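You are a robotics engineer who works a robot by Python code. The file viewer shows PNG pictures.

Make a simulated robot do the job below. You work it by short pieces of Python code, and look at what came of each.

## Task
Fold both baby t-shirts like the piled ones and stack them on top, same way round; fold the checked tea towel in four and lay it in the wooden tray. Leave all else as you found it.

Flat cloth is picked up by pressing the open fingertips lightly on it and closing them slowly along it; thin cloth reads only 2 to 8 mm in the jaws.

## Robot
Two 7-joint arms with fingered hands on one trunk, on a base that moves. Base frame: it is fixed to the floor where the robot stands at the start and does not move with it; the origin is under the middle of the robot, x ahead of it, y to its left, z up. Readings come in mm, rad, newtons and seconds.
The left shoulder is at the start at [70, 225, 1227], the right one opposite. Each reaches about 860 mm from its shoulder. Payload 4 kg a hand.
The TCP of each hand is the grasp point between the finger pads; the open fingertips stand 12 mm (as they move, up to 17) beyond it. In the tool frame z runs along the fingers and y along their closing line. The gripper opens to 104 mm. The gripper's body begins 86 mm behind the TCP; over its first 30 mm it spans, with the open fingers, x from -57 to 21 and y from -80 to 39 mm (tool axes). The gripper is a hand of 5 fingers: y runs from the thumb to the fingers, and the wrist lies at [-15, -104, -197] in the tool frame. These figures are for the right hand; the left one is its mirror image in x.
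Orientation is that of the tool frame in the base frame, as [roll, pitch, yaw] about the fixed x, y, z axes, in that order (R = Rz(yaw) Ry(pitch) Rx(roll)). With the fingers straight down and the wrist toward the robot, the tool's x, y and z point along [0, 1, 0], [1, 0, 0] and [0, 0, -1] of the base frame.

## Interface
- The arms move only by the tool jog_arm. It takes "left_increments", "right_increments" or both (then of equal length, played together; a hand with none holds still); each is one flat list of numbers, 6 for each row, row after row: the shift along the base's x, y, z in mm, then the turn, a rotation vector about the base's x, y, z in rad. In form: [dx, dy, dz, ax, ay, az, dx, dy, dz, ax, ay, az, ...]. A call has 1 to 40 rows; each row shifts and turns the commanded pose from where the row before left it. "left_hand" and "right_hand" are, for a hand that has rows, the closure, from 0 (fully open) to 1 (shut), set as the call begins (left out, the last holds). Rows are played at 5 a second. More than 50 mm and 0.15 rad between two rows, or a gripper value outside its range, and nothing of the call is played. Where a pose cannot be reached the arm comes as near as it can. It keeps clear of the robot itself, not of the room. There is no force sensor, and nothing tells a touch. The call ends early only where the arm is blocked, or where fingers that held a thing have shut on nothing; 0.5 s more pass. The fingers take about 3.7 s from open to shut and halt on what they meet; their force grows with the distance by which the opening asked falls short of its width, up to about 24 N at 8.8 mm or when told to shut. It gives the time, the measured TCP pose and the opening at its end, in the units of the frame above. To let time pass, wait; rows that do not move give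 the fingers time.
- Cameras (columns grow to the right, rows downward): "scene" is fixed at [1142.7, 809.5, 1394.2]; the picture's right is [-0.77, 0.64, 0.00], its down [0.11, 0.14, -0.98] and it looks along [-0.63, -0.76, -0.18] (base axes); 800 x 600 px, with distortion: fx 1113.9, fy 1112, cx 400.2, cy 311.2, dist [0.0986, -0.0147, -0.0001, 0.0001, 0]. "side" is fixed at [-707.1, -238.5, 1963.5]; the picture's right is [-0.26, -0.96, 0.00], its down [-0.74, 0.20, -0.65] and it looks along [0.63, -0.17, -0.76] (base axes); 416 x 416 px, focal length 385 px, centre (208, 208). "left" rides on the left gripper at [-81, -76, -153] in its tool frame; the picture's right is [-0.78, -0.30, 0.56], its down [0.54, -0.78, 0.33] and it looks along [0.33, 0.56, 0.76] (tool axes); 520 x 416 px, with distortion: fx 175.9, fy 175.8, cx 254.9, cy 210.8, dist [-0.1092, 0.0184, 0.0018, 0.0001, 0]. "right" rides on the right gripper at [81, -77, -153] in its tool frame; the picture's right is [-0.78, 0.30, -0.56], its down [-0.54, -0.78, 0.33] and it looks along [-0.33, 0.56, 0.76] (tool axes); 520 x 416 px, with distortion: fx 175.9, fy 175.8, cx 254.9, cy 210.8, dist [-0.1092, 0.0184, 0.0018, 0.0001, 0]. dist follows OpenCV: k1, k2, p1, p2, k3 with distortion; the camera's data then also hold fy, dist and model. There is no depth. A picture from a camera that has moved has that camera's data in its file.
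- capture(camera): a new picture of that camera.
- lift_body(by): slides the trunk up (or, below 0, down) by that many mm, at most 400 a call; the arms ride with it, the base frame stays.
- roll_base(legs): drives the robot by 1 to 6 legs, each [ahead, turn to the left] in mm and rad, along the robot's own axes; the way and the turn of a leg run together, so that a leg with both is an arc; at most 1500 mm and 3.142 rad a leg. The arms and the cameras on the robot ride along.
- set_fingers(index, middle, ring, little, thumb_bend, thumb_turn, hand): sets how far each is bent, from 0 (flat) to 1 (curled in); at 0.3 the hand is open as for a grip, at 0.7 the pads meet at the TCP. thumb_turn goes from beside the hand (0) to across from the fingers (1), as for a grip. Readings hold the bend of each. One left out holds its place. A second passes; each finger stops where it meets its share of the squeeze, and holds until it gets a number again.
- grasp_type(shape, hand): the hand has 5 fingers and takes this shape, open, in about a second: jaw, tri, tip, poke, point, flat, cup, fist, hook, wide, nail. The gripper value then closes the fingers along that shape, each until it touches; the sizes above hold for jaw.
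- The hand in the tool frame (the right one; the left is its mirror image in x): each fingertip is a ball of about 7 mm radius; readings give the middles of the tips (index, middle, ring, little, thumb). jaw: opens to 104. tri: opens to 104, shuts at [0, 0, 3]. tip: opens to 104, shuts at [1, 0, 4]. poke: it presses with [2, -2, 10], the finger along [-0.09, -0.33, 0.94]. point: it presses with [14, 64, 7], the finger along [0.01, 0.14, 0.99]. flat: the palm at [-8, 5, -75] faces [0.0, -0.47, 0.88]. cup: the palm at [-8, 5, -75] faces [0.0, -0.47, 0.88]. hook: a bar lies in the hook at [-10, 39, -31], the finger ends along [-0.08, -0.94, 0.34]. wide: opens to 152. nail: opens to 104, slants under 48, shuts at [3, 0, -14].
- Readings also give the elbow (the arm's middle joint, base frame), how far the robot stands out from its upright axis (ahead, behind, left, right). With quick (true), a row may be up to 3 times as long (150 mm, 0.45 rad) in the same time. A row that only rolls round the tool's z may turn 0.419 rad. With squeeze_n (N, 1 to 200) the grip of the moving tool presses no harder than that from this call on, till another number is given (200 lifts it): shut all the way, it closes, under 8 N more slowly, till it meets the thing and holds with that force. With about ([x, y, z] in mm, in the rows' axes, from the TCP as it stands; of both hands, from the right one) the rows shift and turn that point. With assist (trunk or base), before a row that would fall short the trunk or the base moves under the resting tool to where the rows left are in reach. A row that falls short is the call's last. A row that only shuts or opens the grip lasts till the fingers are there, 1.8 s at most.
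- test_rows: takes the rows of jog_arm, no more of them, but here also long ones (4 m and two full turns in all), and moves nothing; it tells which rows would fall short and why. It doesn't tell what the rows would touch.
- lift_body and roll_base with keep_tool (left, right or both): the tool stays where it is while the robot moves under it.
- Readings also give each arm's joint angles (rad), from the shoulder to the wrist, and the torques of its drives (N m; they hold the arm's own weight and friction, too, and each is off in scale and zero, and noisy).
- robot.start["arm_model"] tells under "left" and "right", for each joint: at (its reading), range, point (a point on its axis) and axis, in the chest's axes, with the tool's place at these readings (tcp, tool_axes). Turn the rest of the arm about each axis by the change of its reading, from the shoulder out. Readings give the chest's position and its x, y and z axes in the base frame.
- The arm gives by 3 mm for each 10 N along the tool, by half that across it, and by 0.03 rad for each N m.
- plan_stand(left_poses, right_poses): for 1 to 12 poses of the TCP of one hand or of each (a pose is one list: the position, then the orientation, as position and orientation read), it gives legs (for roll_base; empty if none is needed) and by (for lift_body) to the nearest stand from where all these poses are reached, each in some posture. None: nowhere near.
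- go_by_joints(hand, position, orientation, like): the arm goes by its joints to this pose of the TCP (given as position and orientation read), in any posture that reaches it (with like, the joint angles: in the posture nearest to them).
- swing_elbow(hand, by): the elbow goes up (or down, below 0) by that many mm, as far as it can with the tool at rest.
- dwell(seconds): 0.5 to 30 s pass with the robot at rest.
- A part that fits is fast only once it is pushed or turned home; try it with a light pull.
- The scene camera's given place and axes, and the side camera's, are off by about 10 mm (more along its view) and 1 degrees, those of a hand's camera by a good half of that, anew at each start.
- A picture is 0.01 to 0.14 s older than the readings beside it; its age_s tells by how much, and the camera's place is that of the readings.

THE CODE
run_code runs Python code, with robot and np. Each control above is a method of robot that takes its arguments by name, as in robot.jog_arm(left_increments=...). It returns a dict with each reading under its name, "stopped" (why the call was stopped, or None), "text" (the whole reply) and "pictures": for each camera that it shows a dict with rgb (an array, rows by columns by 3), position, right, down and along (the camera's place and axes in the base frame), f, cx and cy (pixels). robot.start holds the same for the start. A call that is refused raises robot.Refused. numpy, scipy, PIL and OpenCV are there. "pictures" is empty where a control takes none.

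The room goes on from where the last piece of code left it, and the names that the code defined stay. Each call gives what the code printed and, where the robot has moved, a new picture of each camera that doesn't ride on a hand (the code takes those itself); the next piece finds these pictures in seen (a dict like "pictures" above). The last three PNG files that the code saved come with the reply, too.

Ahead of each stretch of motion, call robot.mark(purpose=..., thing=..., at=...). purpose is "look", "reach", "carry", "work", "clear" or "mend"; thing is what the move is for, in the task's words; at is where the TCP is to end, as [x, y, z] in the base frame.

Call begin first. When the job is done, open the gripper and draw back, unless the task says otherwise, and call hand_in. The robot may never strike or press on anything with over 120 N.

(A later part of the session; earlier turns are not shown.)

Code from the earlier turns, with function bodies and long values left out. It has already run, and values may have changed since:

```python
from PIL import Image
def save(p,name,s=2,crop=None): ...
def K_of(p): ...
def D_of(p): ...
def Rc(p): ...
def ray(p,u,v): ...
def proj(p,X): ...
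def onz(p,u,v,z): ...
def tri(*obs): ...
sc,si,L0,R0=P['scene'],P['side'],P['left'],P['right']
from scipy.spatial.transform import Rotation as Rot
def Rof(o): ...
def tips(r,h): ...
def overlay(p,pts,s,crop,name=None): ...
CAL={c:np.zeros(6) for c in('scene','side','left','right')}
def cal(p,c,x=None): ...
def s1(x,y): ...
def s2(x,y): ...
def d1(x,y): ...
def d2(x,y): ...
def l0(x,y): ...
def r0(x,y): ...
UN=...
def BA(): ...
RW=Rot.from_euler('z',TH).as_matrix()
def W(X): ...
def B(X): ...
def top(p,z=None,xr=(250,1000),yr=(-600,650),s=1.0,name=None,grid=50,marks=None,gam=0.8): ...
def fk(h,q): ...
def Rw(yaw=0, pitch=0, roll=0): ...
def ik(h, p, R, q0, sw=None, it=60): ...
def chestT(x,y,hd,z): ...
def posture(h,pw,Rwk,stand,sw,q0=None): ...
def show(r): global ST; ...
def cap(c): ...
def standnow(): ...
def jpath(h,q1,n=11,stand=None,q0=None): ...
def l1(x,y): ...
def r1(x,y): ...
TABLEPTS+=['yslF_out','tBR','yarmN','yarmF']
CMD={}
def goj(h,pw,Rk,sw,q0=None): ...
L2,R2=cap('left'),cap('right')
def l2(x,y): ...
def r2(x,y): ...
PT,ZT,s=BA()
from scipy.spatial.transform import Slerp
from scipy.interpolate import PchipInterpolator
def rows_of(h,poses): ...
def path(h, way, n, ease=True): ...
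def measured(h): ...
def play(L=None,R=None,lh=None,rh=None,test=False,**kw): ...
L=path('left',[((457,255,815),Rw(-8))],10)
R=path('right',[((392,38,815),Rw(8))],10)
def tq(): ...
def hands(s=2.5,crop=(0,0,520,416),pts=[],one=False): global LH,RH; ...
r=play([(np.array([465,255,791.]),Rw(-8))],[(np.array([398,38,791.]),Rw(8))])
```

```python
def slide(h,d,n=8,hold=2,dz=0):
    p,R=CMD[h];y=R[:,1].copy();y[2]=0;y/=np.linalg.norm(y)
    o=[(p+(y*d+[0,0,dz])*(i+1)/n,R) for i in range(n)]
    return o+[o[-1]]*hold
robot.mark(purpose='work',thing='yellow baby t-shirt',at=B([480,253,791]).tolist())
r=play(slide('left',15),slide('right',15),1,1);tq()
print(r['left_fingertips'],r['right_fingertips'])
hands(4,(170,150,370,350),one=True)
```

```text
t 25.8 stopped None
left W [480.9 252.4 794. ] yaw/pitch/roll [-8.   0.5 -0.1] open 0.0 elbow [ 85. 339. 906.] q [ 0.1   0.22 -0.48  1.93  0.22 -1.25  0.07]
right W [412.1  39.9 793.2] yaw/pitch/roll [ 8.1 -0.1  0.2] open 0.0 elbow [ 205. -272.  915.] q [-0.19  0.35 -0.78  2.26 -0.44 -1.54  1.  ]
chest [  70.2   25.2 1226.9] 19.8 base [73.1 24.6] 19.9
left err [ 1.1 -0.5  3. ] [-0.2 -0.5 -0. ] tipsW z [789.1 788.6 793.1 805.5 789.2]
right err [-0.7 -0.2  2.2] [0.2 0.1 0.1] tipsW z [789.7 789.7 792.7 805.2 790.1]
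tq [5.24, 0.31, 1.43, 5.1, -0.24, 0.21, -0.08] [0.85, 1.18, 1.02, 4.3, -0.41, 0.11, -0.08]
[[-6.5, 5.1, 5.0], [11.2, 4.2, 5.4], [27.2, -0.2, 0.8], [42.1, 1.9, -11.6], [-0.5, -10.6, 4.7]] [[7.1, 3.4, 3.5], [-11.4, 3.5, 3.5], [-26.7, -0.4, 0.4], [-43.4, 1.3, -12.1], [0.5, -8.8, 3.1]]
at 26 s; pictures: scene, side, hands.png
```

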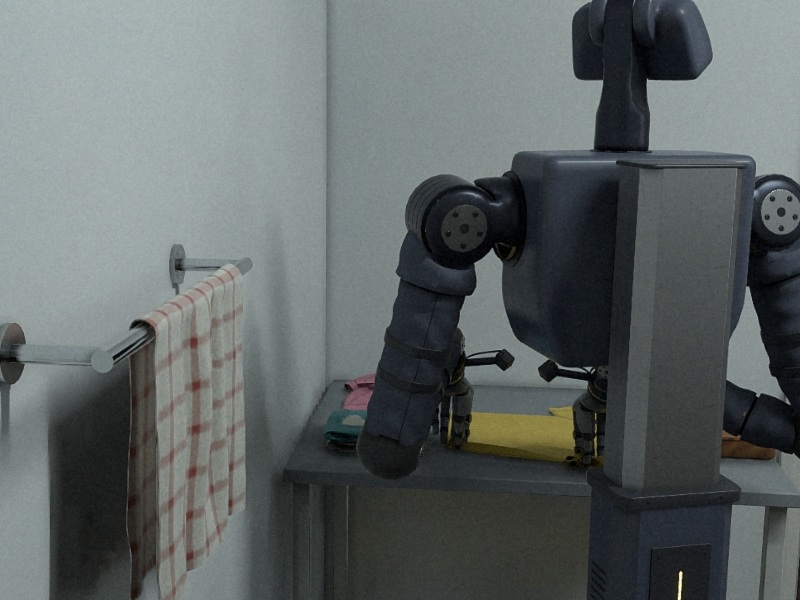

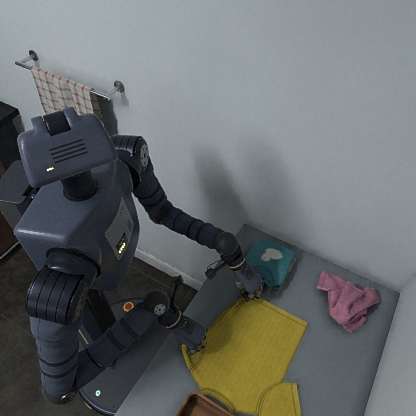

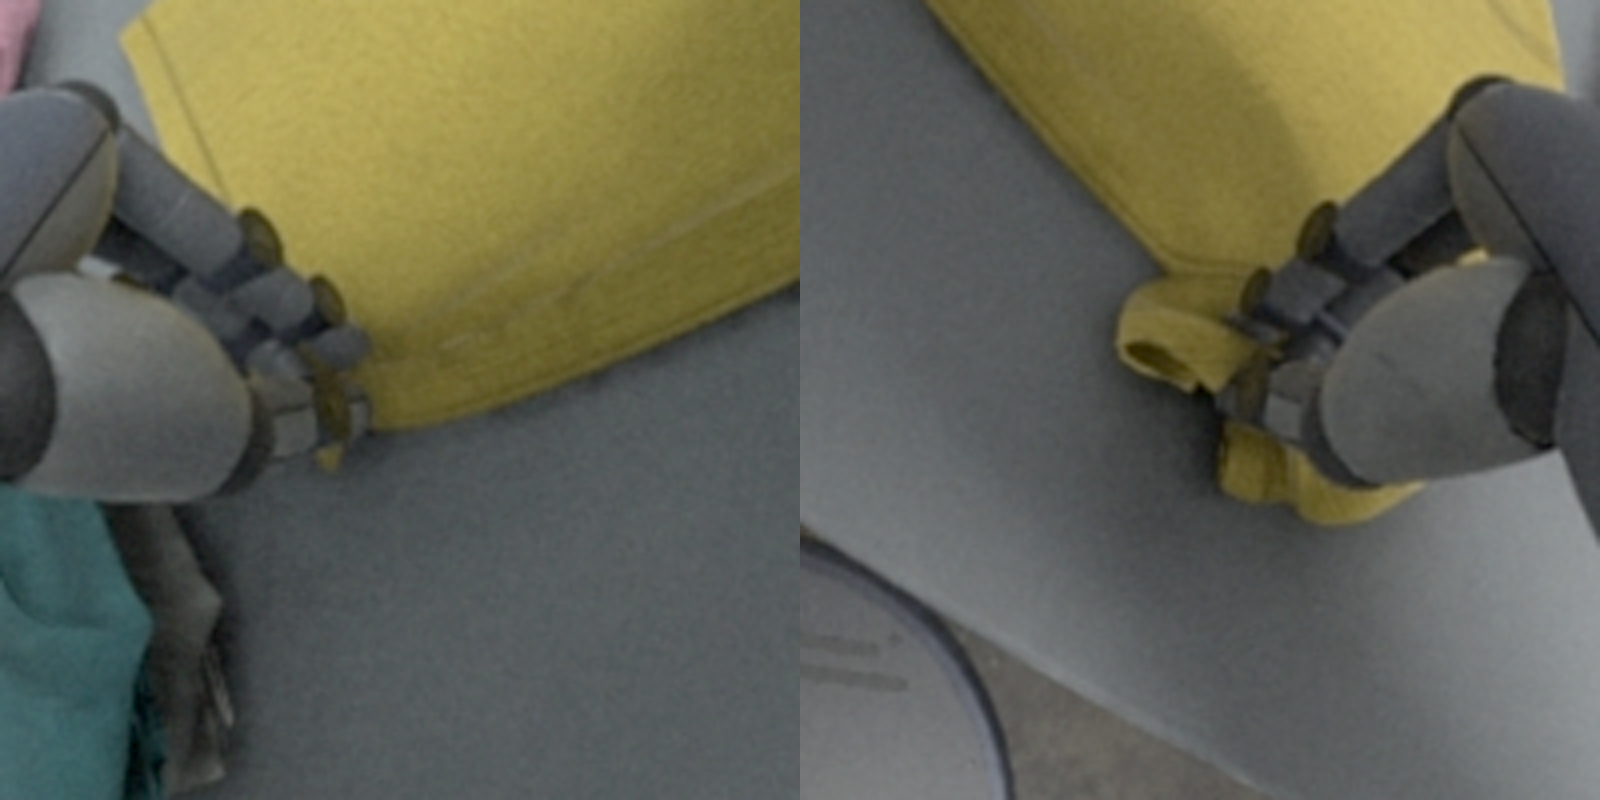

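```python
def sidetop(z=None,name='t1.png',xr=(300,930),yr=(-200,560),s=1.8,marks=None):
    global SI
    SI=cal(cap('side'),'side');return top(SI,ZT+3 if z is None else z,xr=xr,yr=yr,s=s,name=name,marks=marks)
sidetop()
top(LH,ZT+3,xr=(300,850),yr=(-150,400),s=2,name='t2.png');top(cal(si,'side'),821,xr=(350,620),yr=(270,540),s=4,name='t3.png');
```

```text
at 26 s; pictures: t1.png, t2.png, t3.png
```

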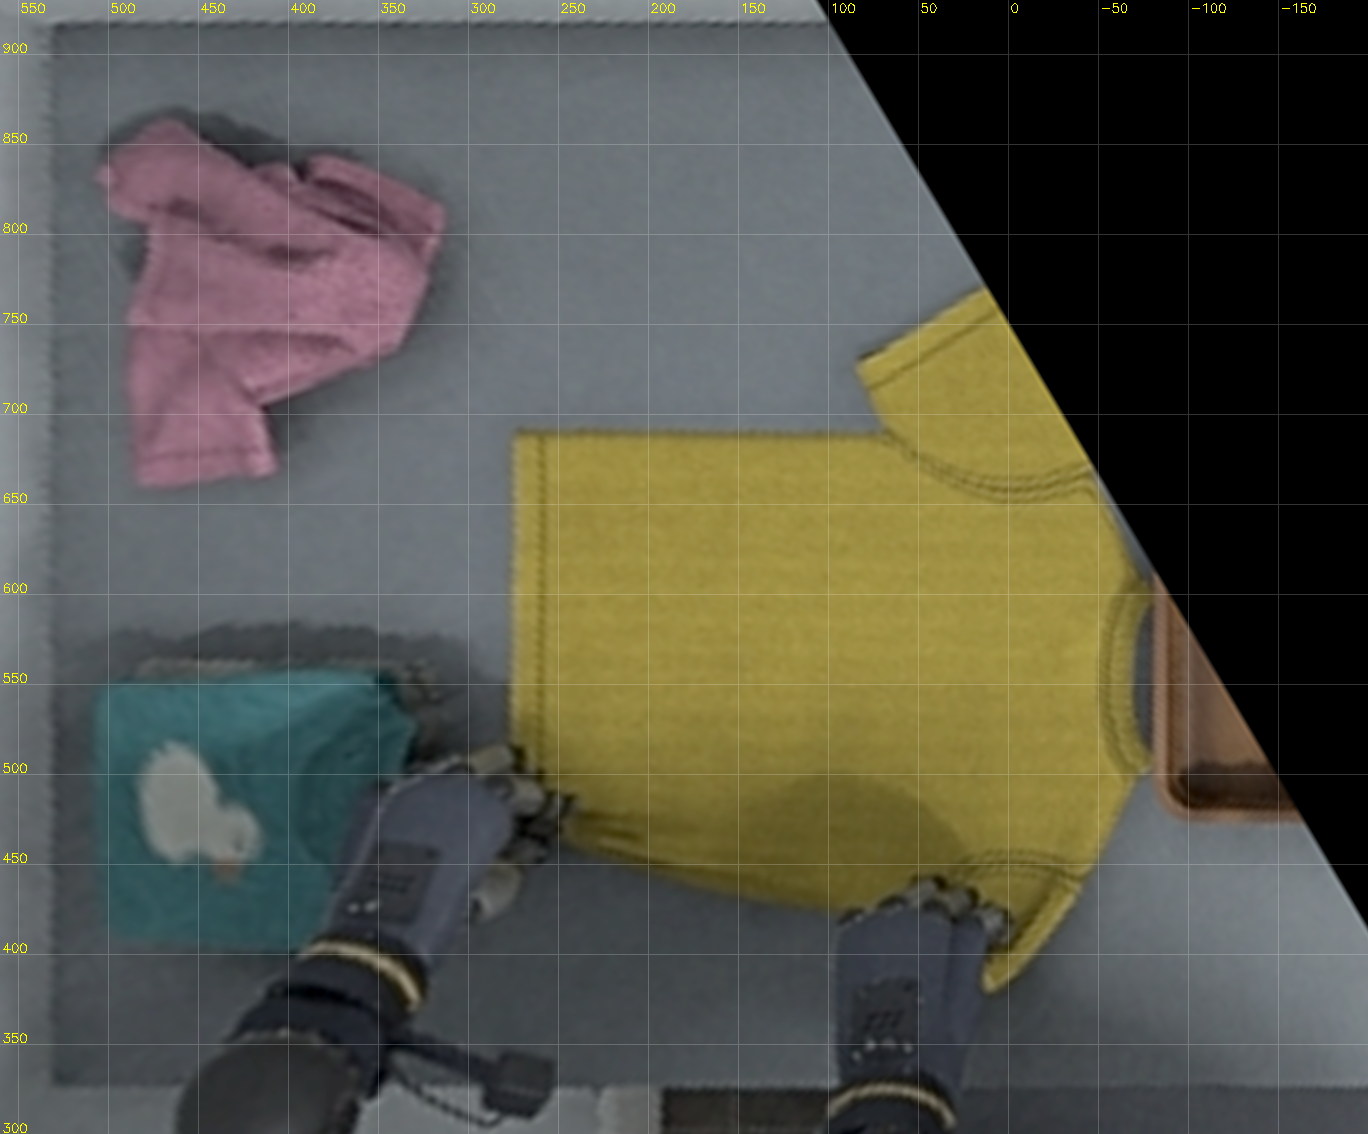

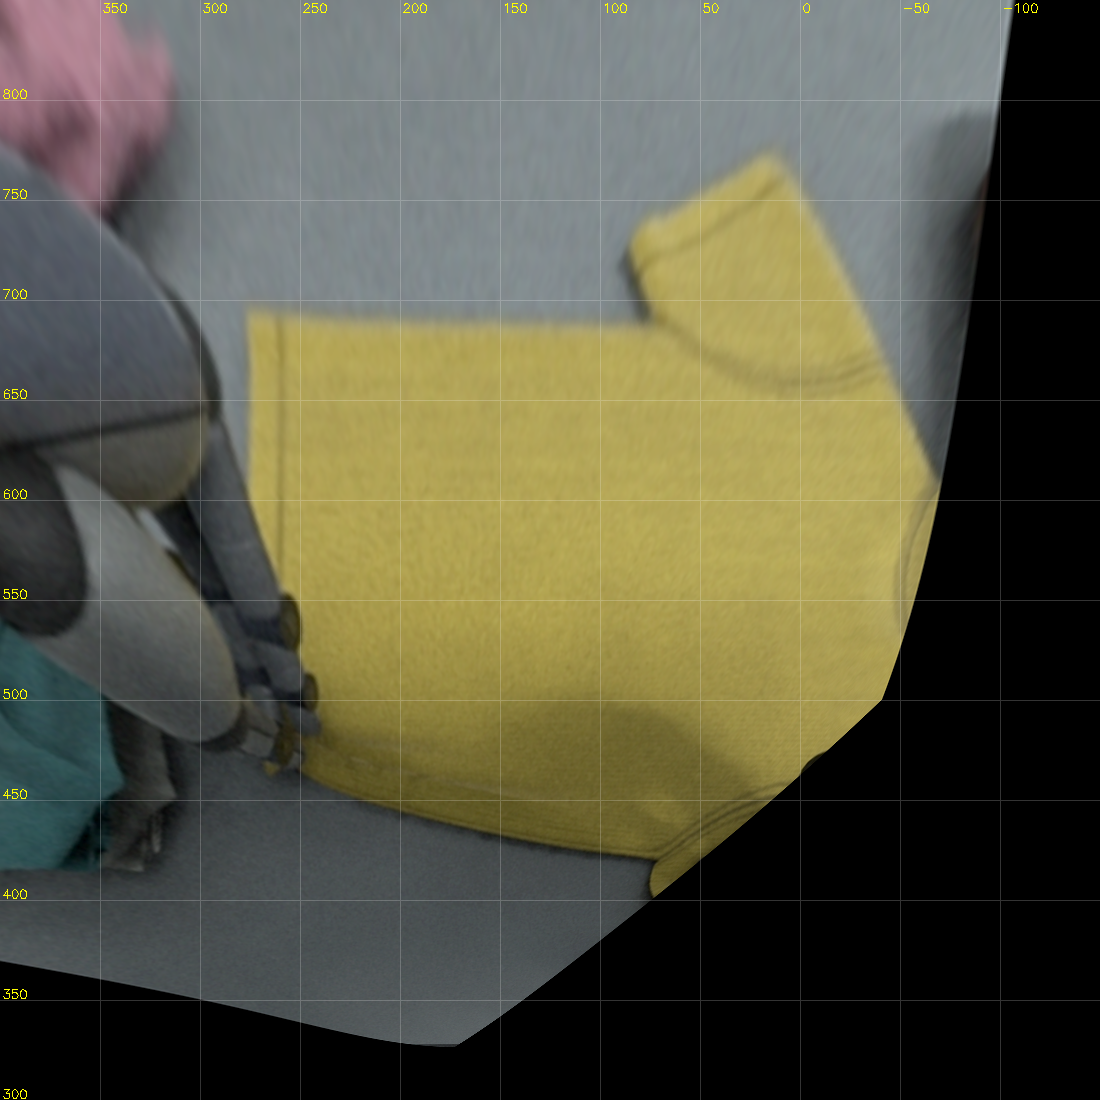

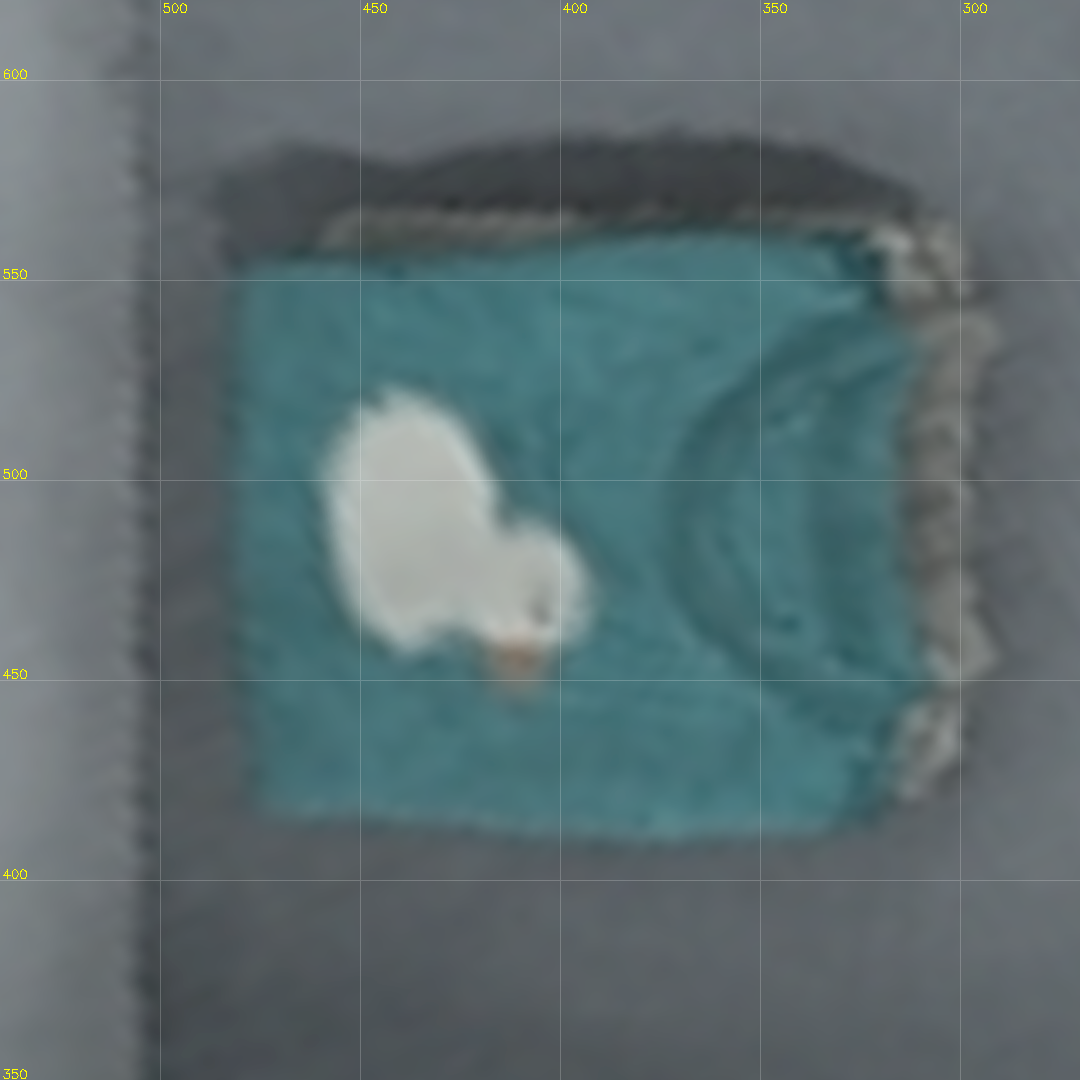

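```python
robot.mark(purpose='work',thing='yellow baby t-shirt',at=B([560,40,805]).tolist())
r=play(path('left',[((486,252,815),None)],5),path('right',[((422,40,830),None),((445,40,850),None)],5));tq()
hands(3,(120,100,420,380),one=True)
save(cap('scene'),'scene1.png',5,(400,370,680,490));sidetop();
```

```text
t 27.6 stopped None
left W [486.4 251.7 815. ] yaw/pitch/roll [-8.   0.2 -0.2] open 0.0 elbow [ 97. 340. 908.] q [ 0.13  0.22 -0.47  1.96  0.23 -1.33  0.08]
right W [444.6  40.2 850.5] yaw/pitch/roll [ 8.  -0.2  0.2] open 0.0 elbow [ 235. -245.  908.] q [-0.07  0.3  -0.7   2.36 -0.34 -1.72  0.86]
chest [  71.1   25.5 1226.9] 19.8 base [73.1 24.6] 19.9
left err [ 0.4 -0.3  0. ] [-0.2 -0.2 -0. ] tipsW z [809.4 811.  814.1 826.5 811.2]
right err [-0.4  0.2  0.5] [0.1 0.2 0. ] tipsW z [845.7 846.  850.  862.5 847.4]
tq [7.69, -1.45, 2.19, 8.13, -0.1, 1.04, 0.02] [4.42, -0.19, 1.24, 5.43, -0.66, 0.42, -0.05]
at 28 s; pictures: scene, side, hands.png, scene1.png, t1.png
```

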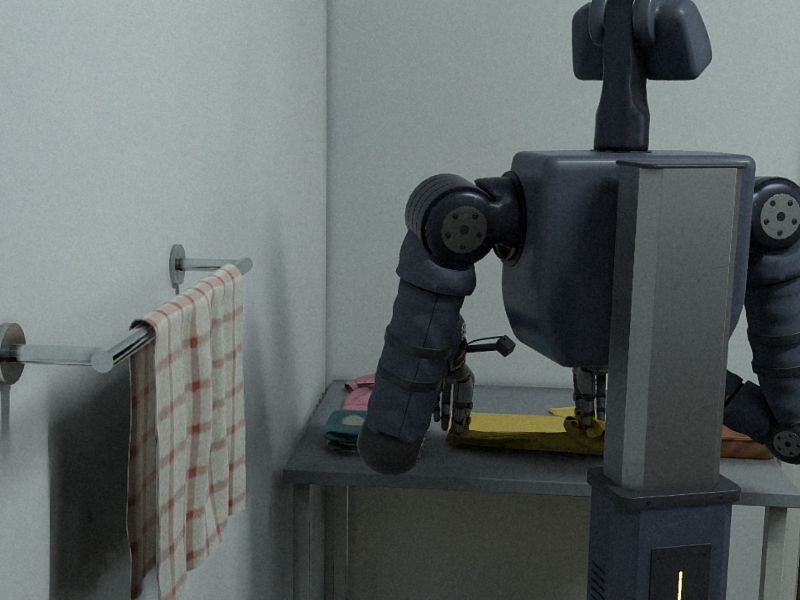

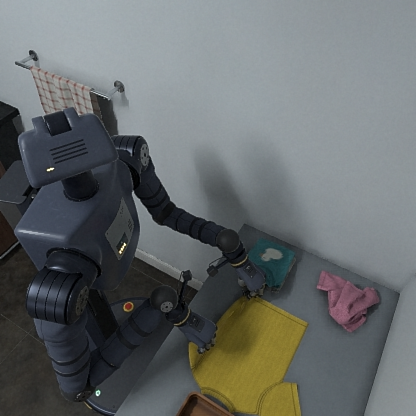

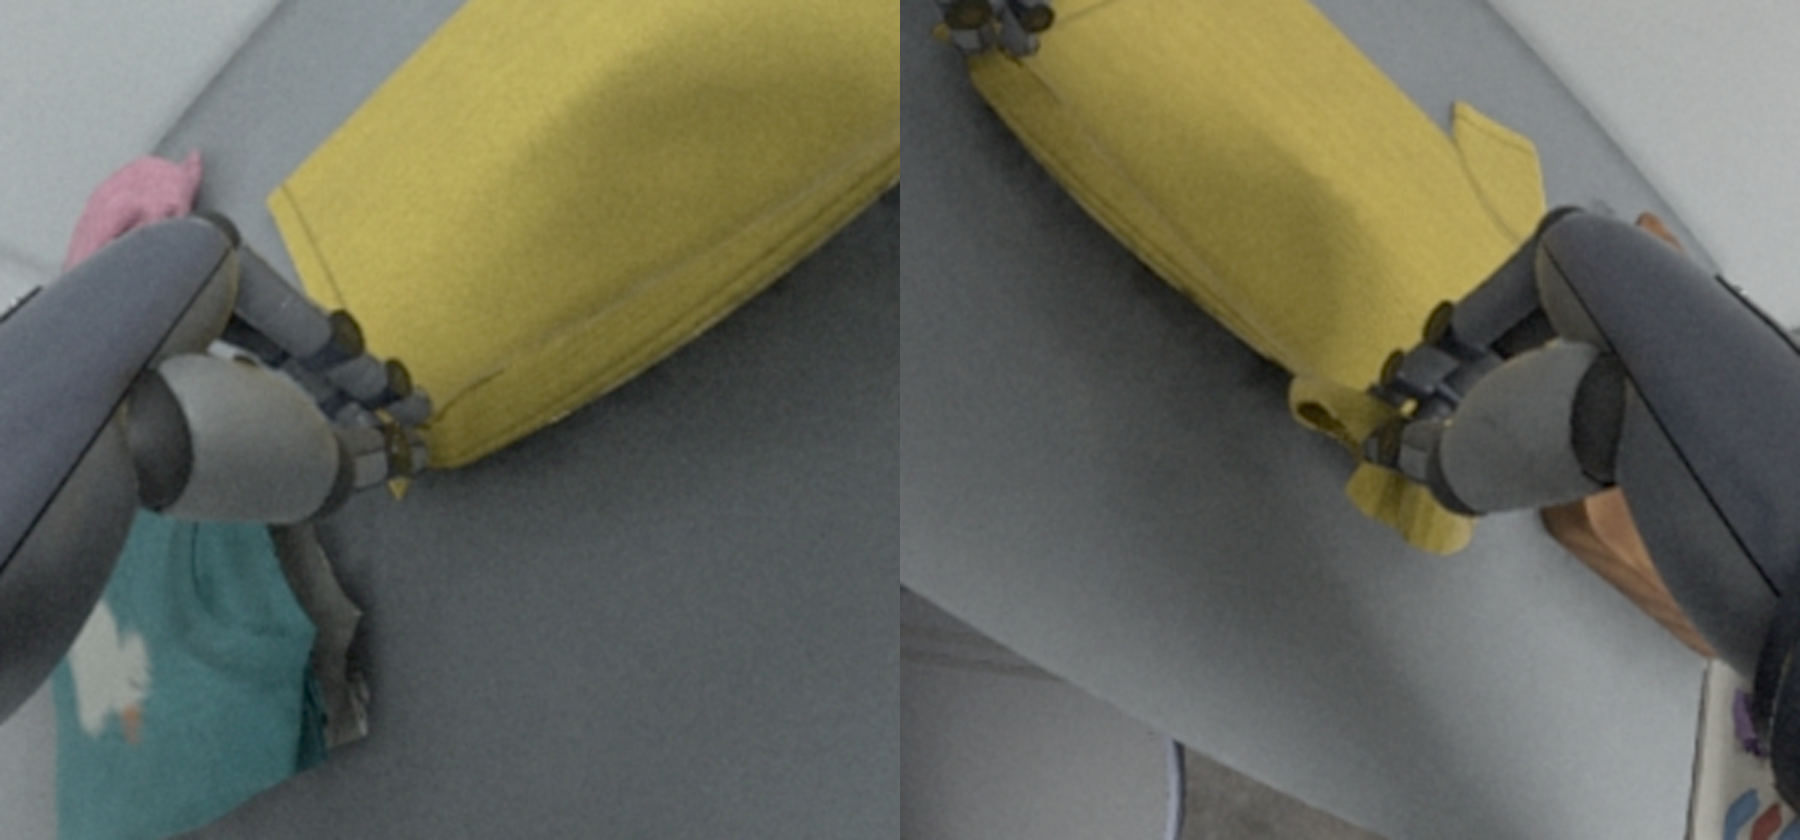

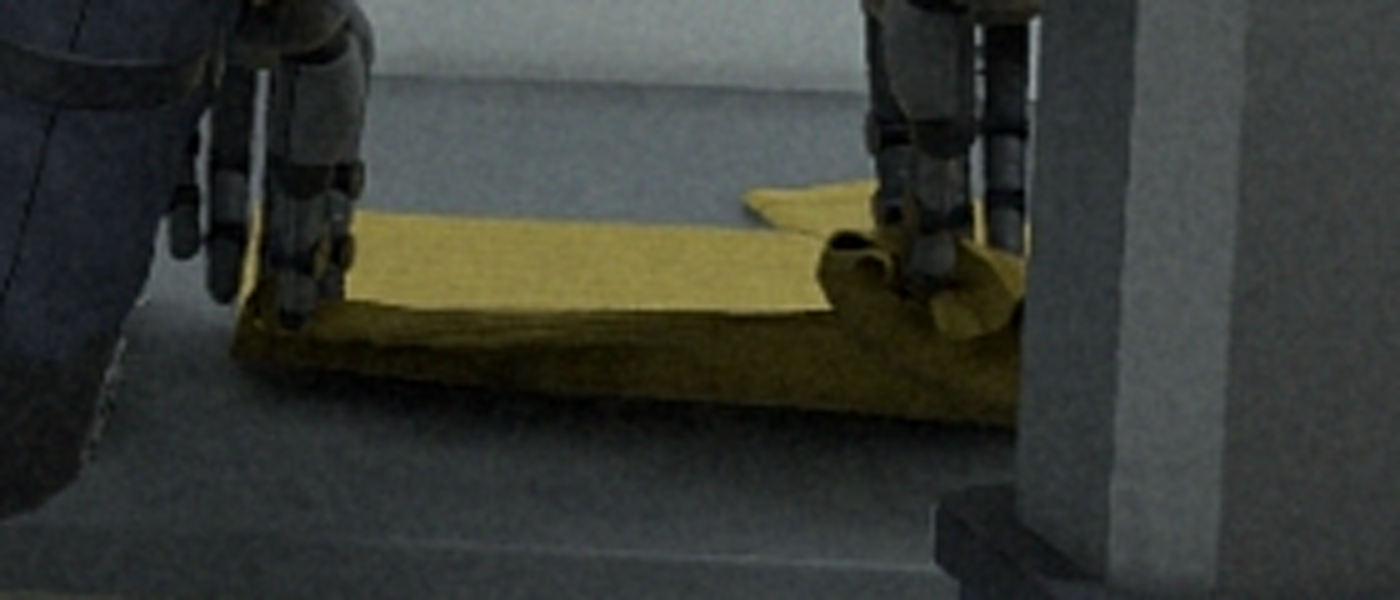

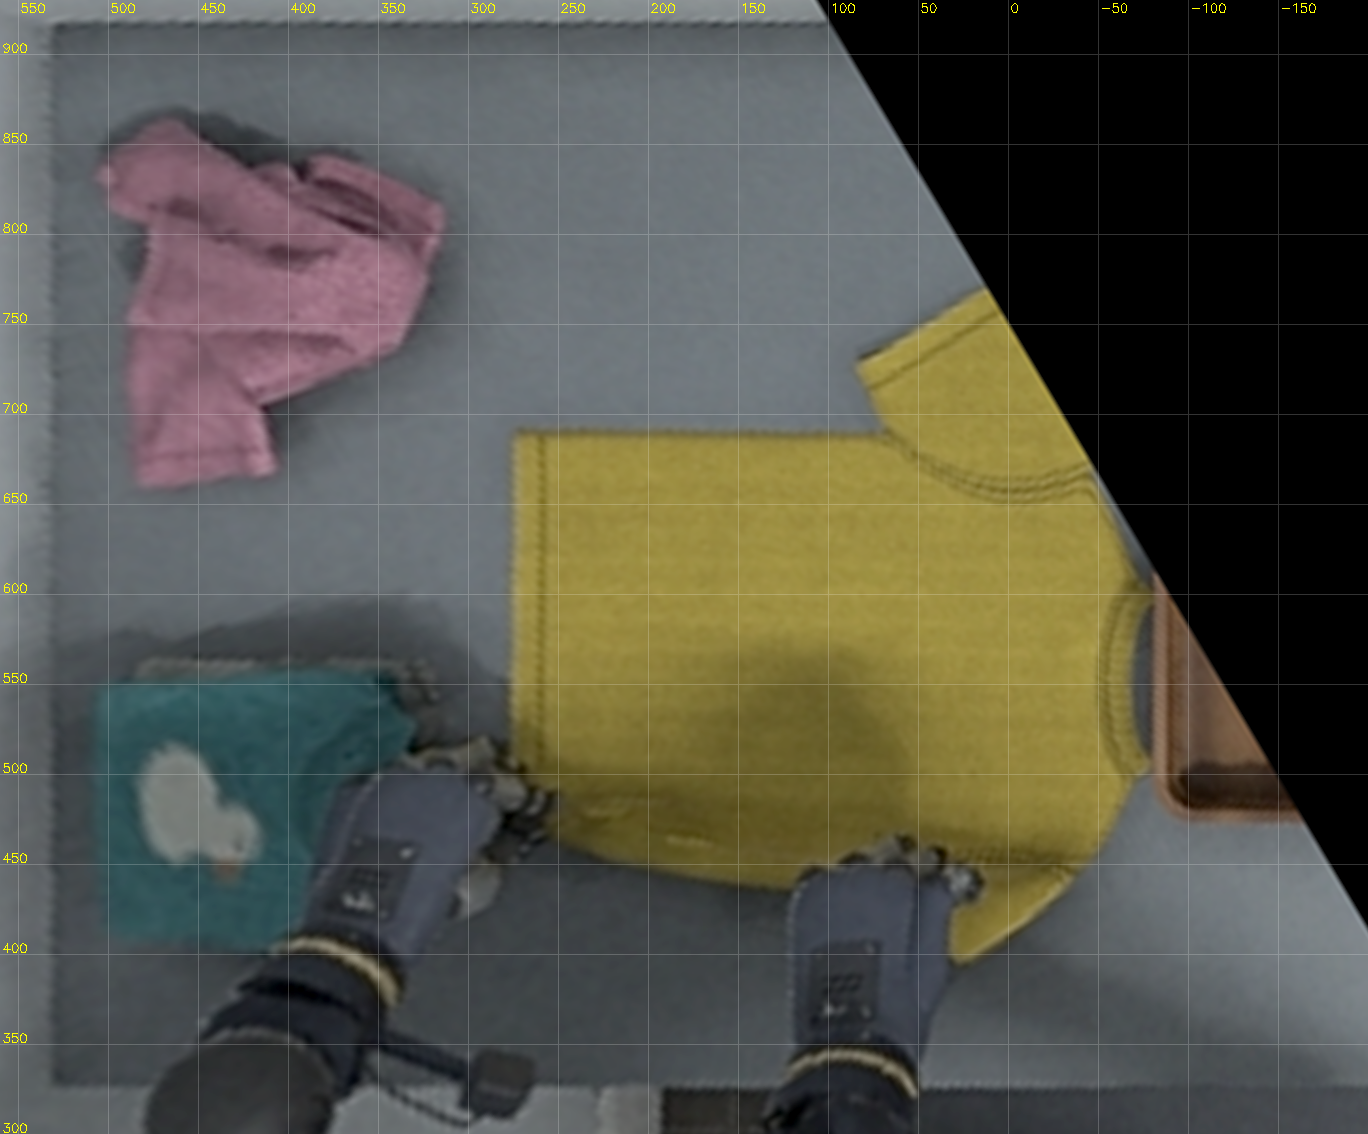

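```python
r=play(path('left',[((505,252,828),None),((528,252,822),None)],7),path('right',[((490,40,868),None),((545,40,845),None)],7))
hands(3,(120,60,460,380),one=True)
save(cap('scene'),'scene1.png',5,(400,370,680,490));sidetop();
```

```text
t 29.6 stopped None
left W [527.9 251.5 821.7] yaw/pitch/roll [-8.   0.2 -0.2] open 0.0 elbow [140. 351. 919.] q [ 0.27  0.2  -0.52  1.83  0.26 -1.31  0.11]
right W [545.1  40.5 844.8] yaw/pitch/roll [ 8.  -0.2  0.2] open 0.0 elbow [ 295. -229.  914.] q [ 0.12  0.31 -0.52  2.14 -0.12 -1.61  0.77]
chest [  70.9   25.7 1227.2] 19.8 base [73.1 24.6] 20.0
left err [-0.1 -0.5 -0.3] [-0.2 -0.2 -0. ] tipsW z [816.1 817.7 820.8 833.2 817.9]
right err [ 0.1  0.5 -0.2] [0.1 0.2 0. ] tipsW z [840.  840.3 844.3 856.8 841.7]
at 30 s; pictures: scene, side, scene1.png, t1.png
```

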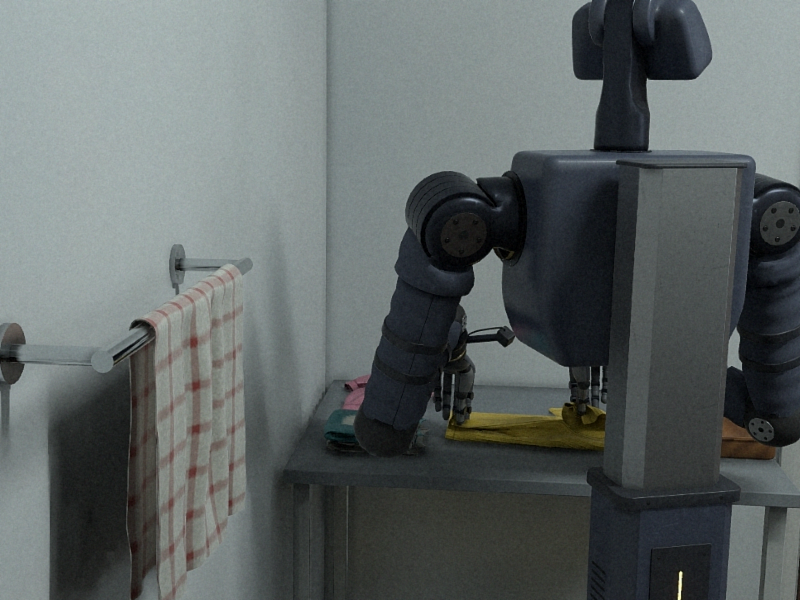

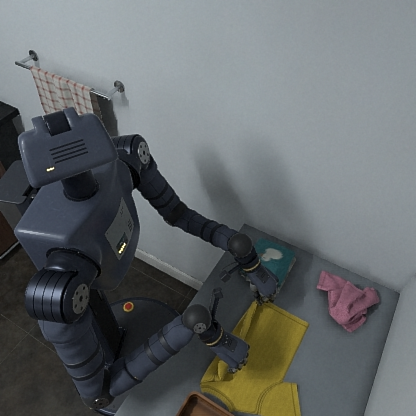

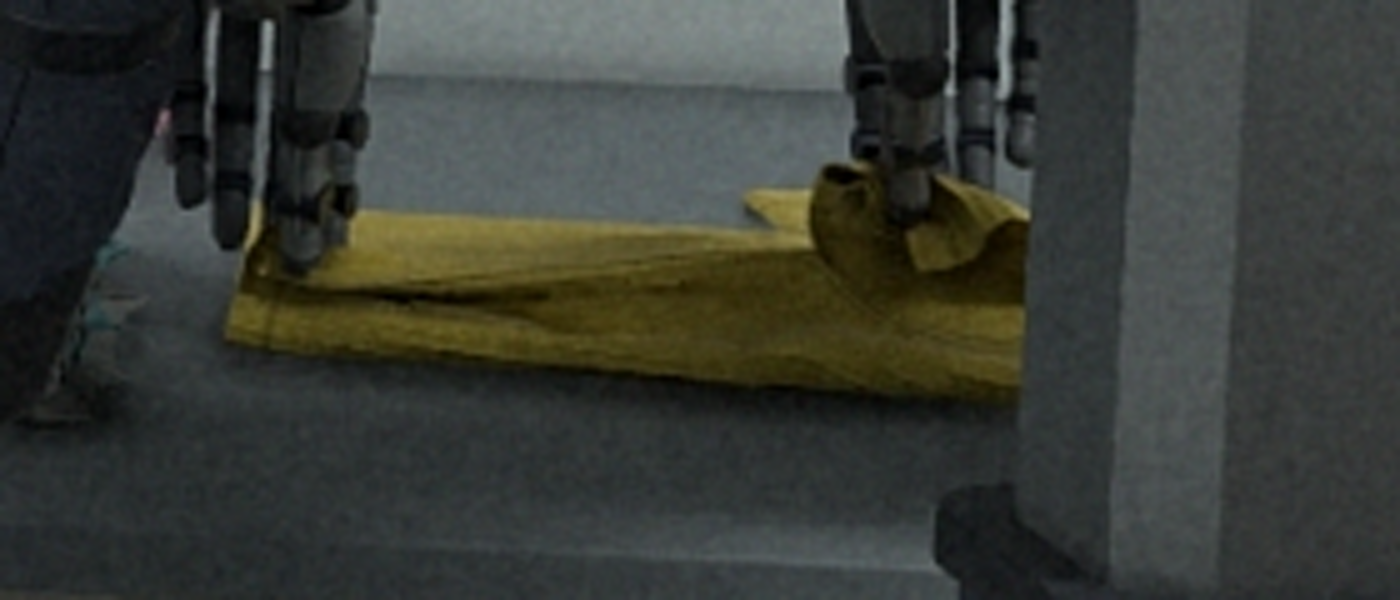

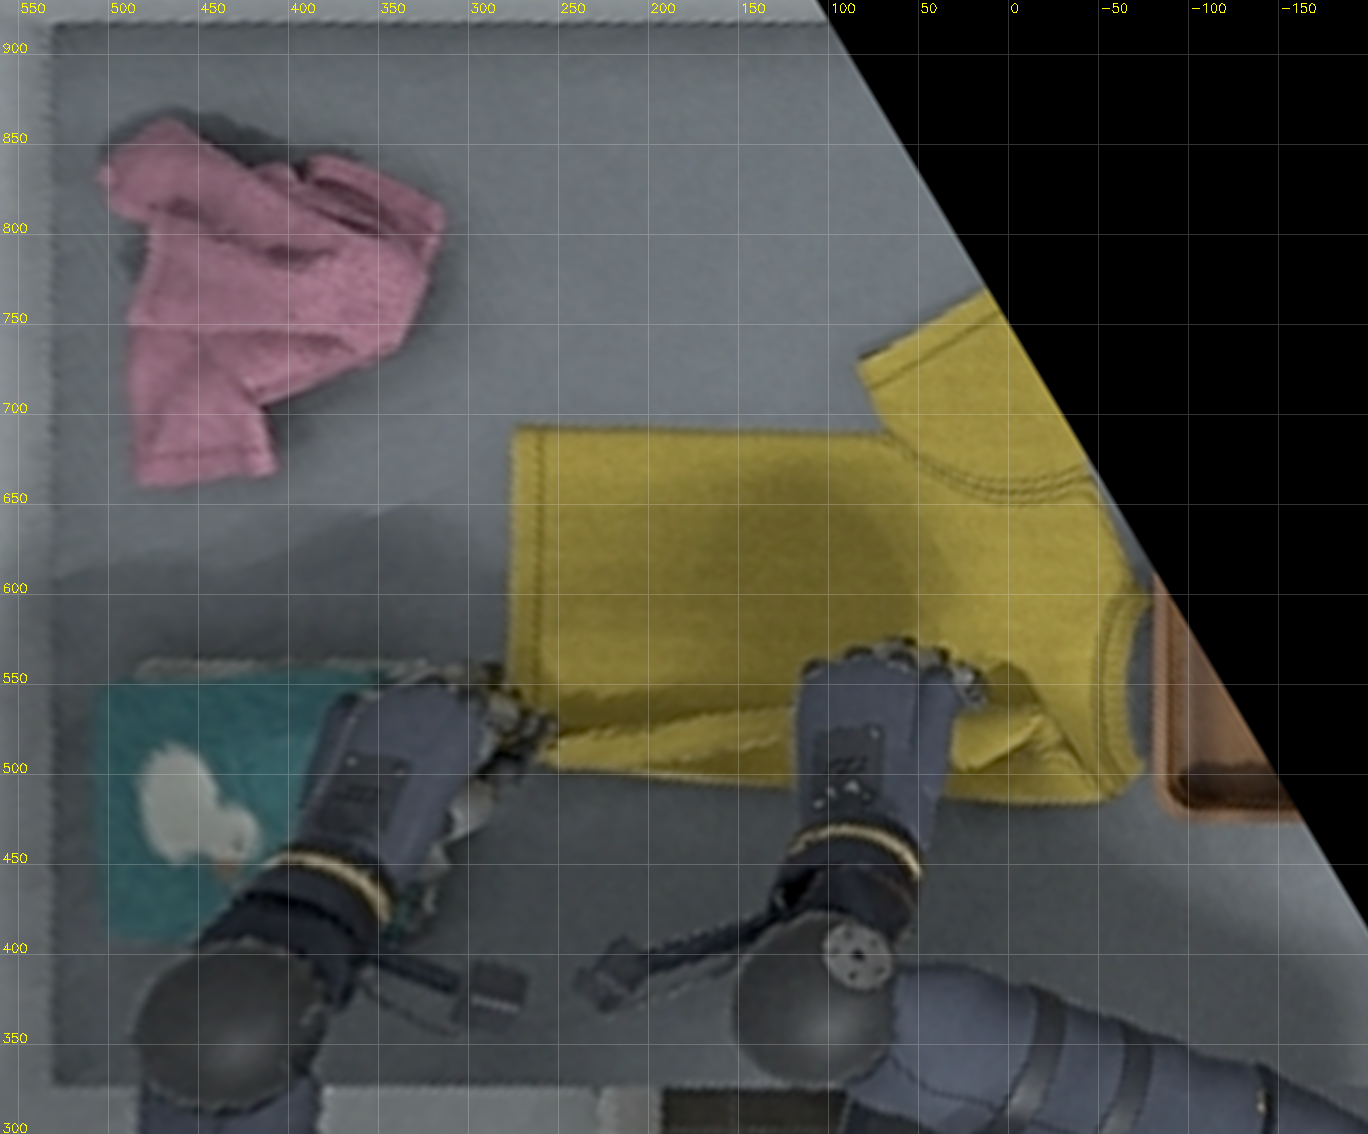

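```python
hands(3,(0,0,520,416))
top(LH,ZT+8,xr=(420,750),yr=(-100,330),s=3,name='t2.png');
```

```text
at 30 s; pictures: left.png, right.png, t2.png
```

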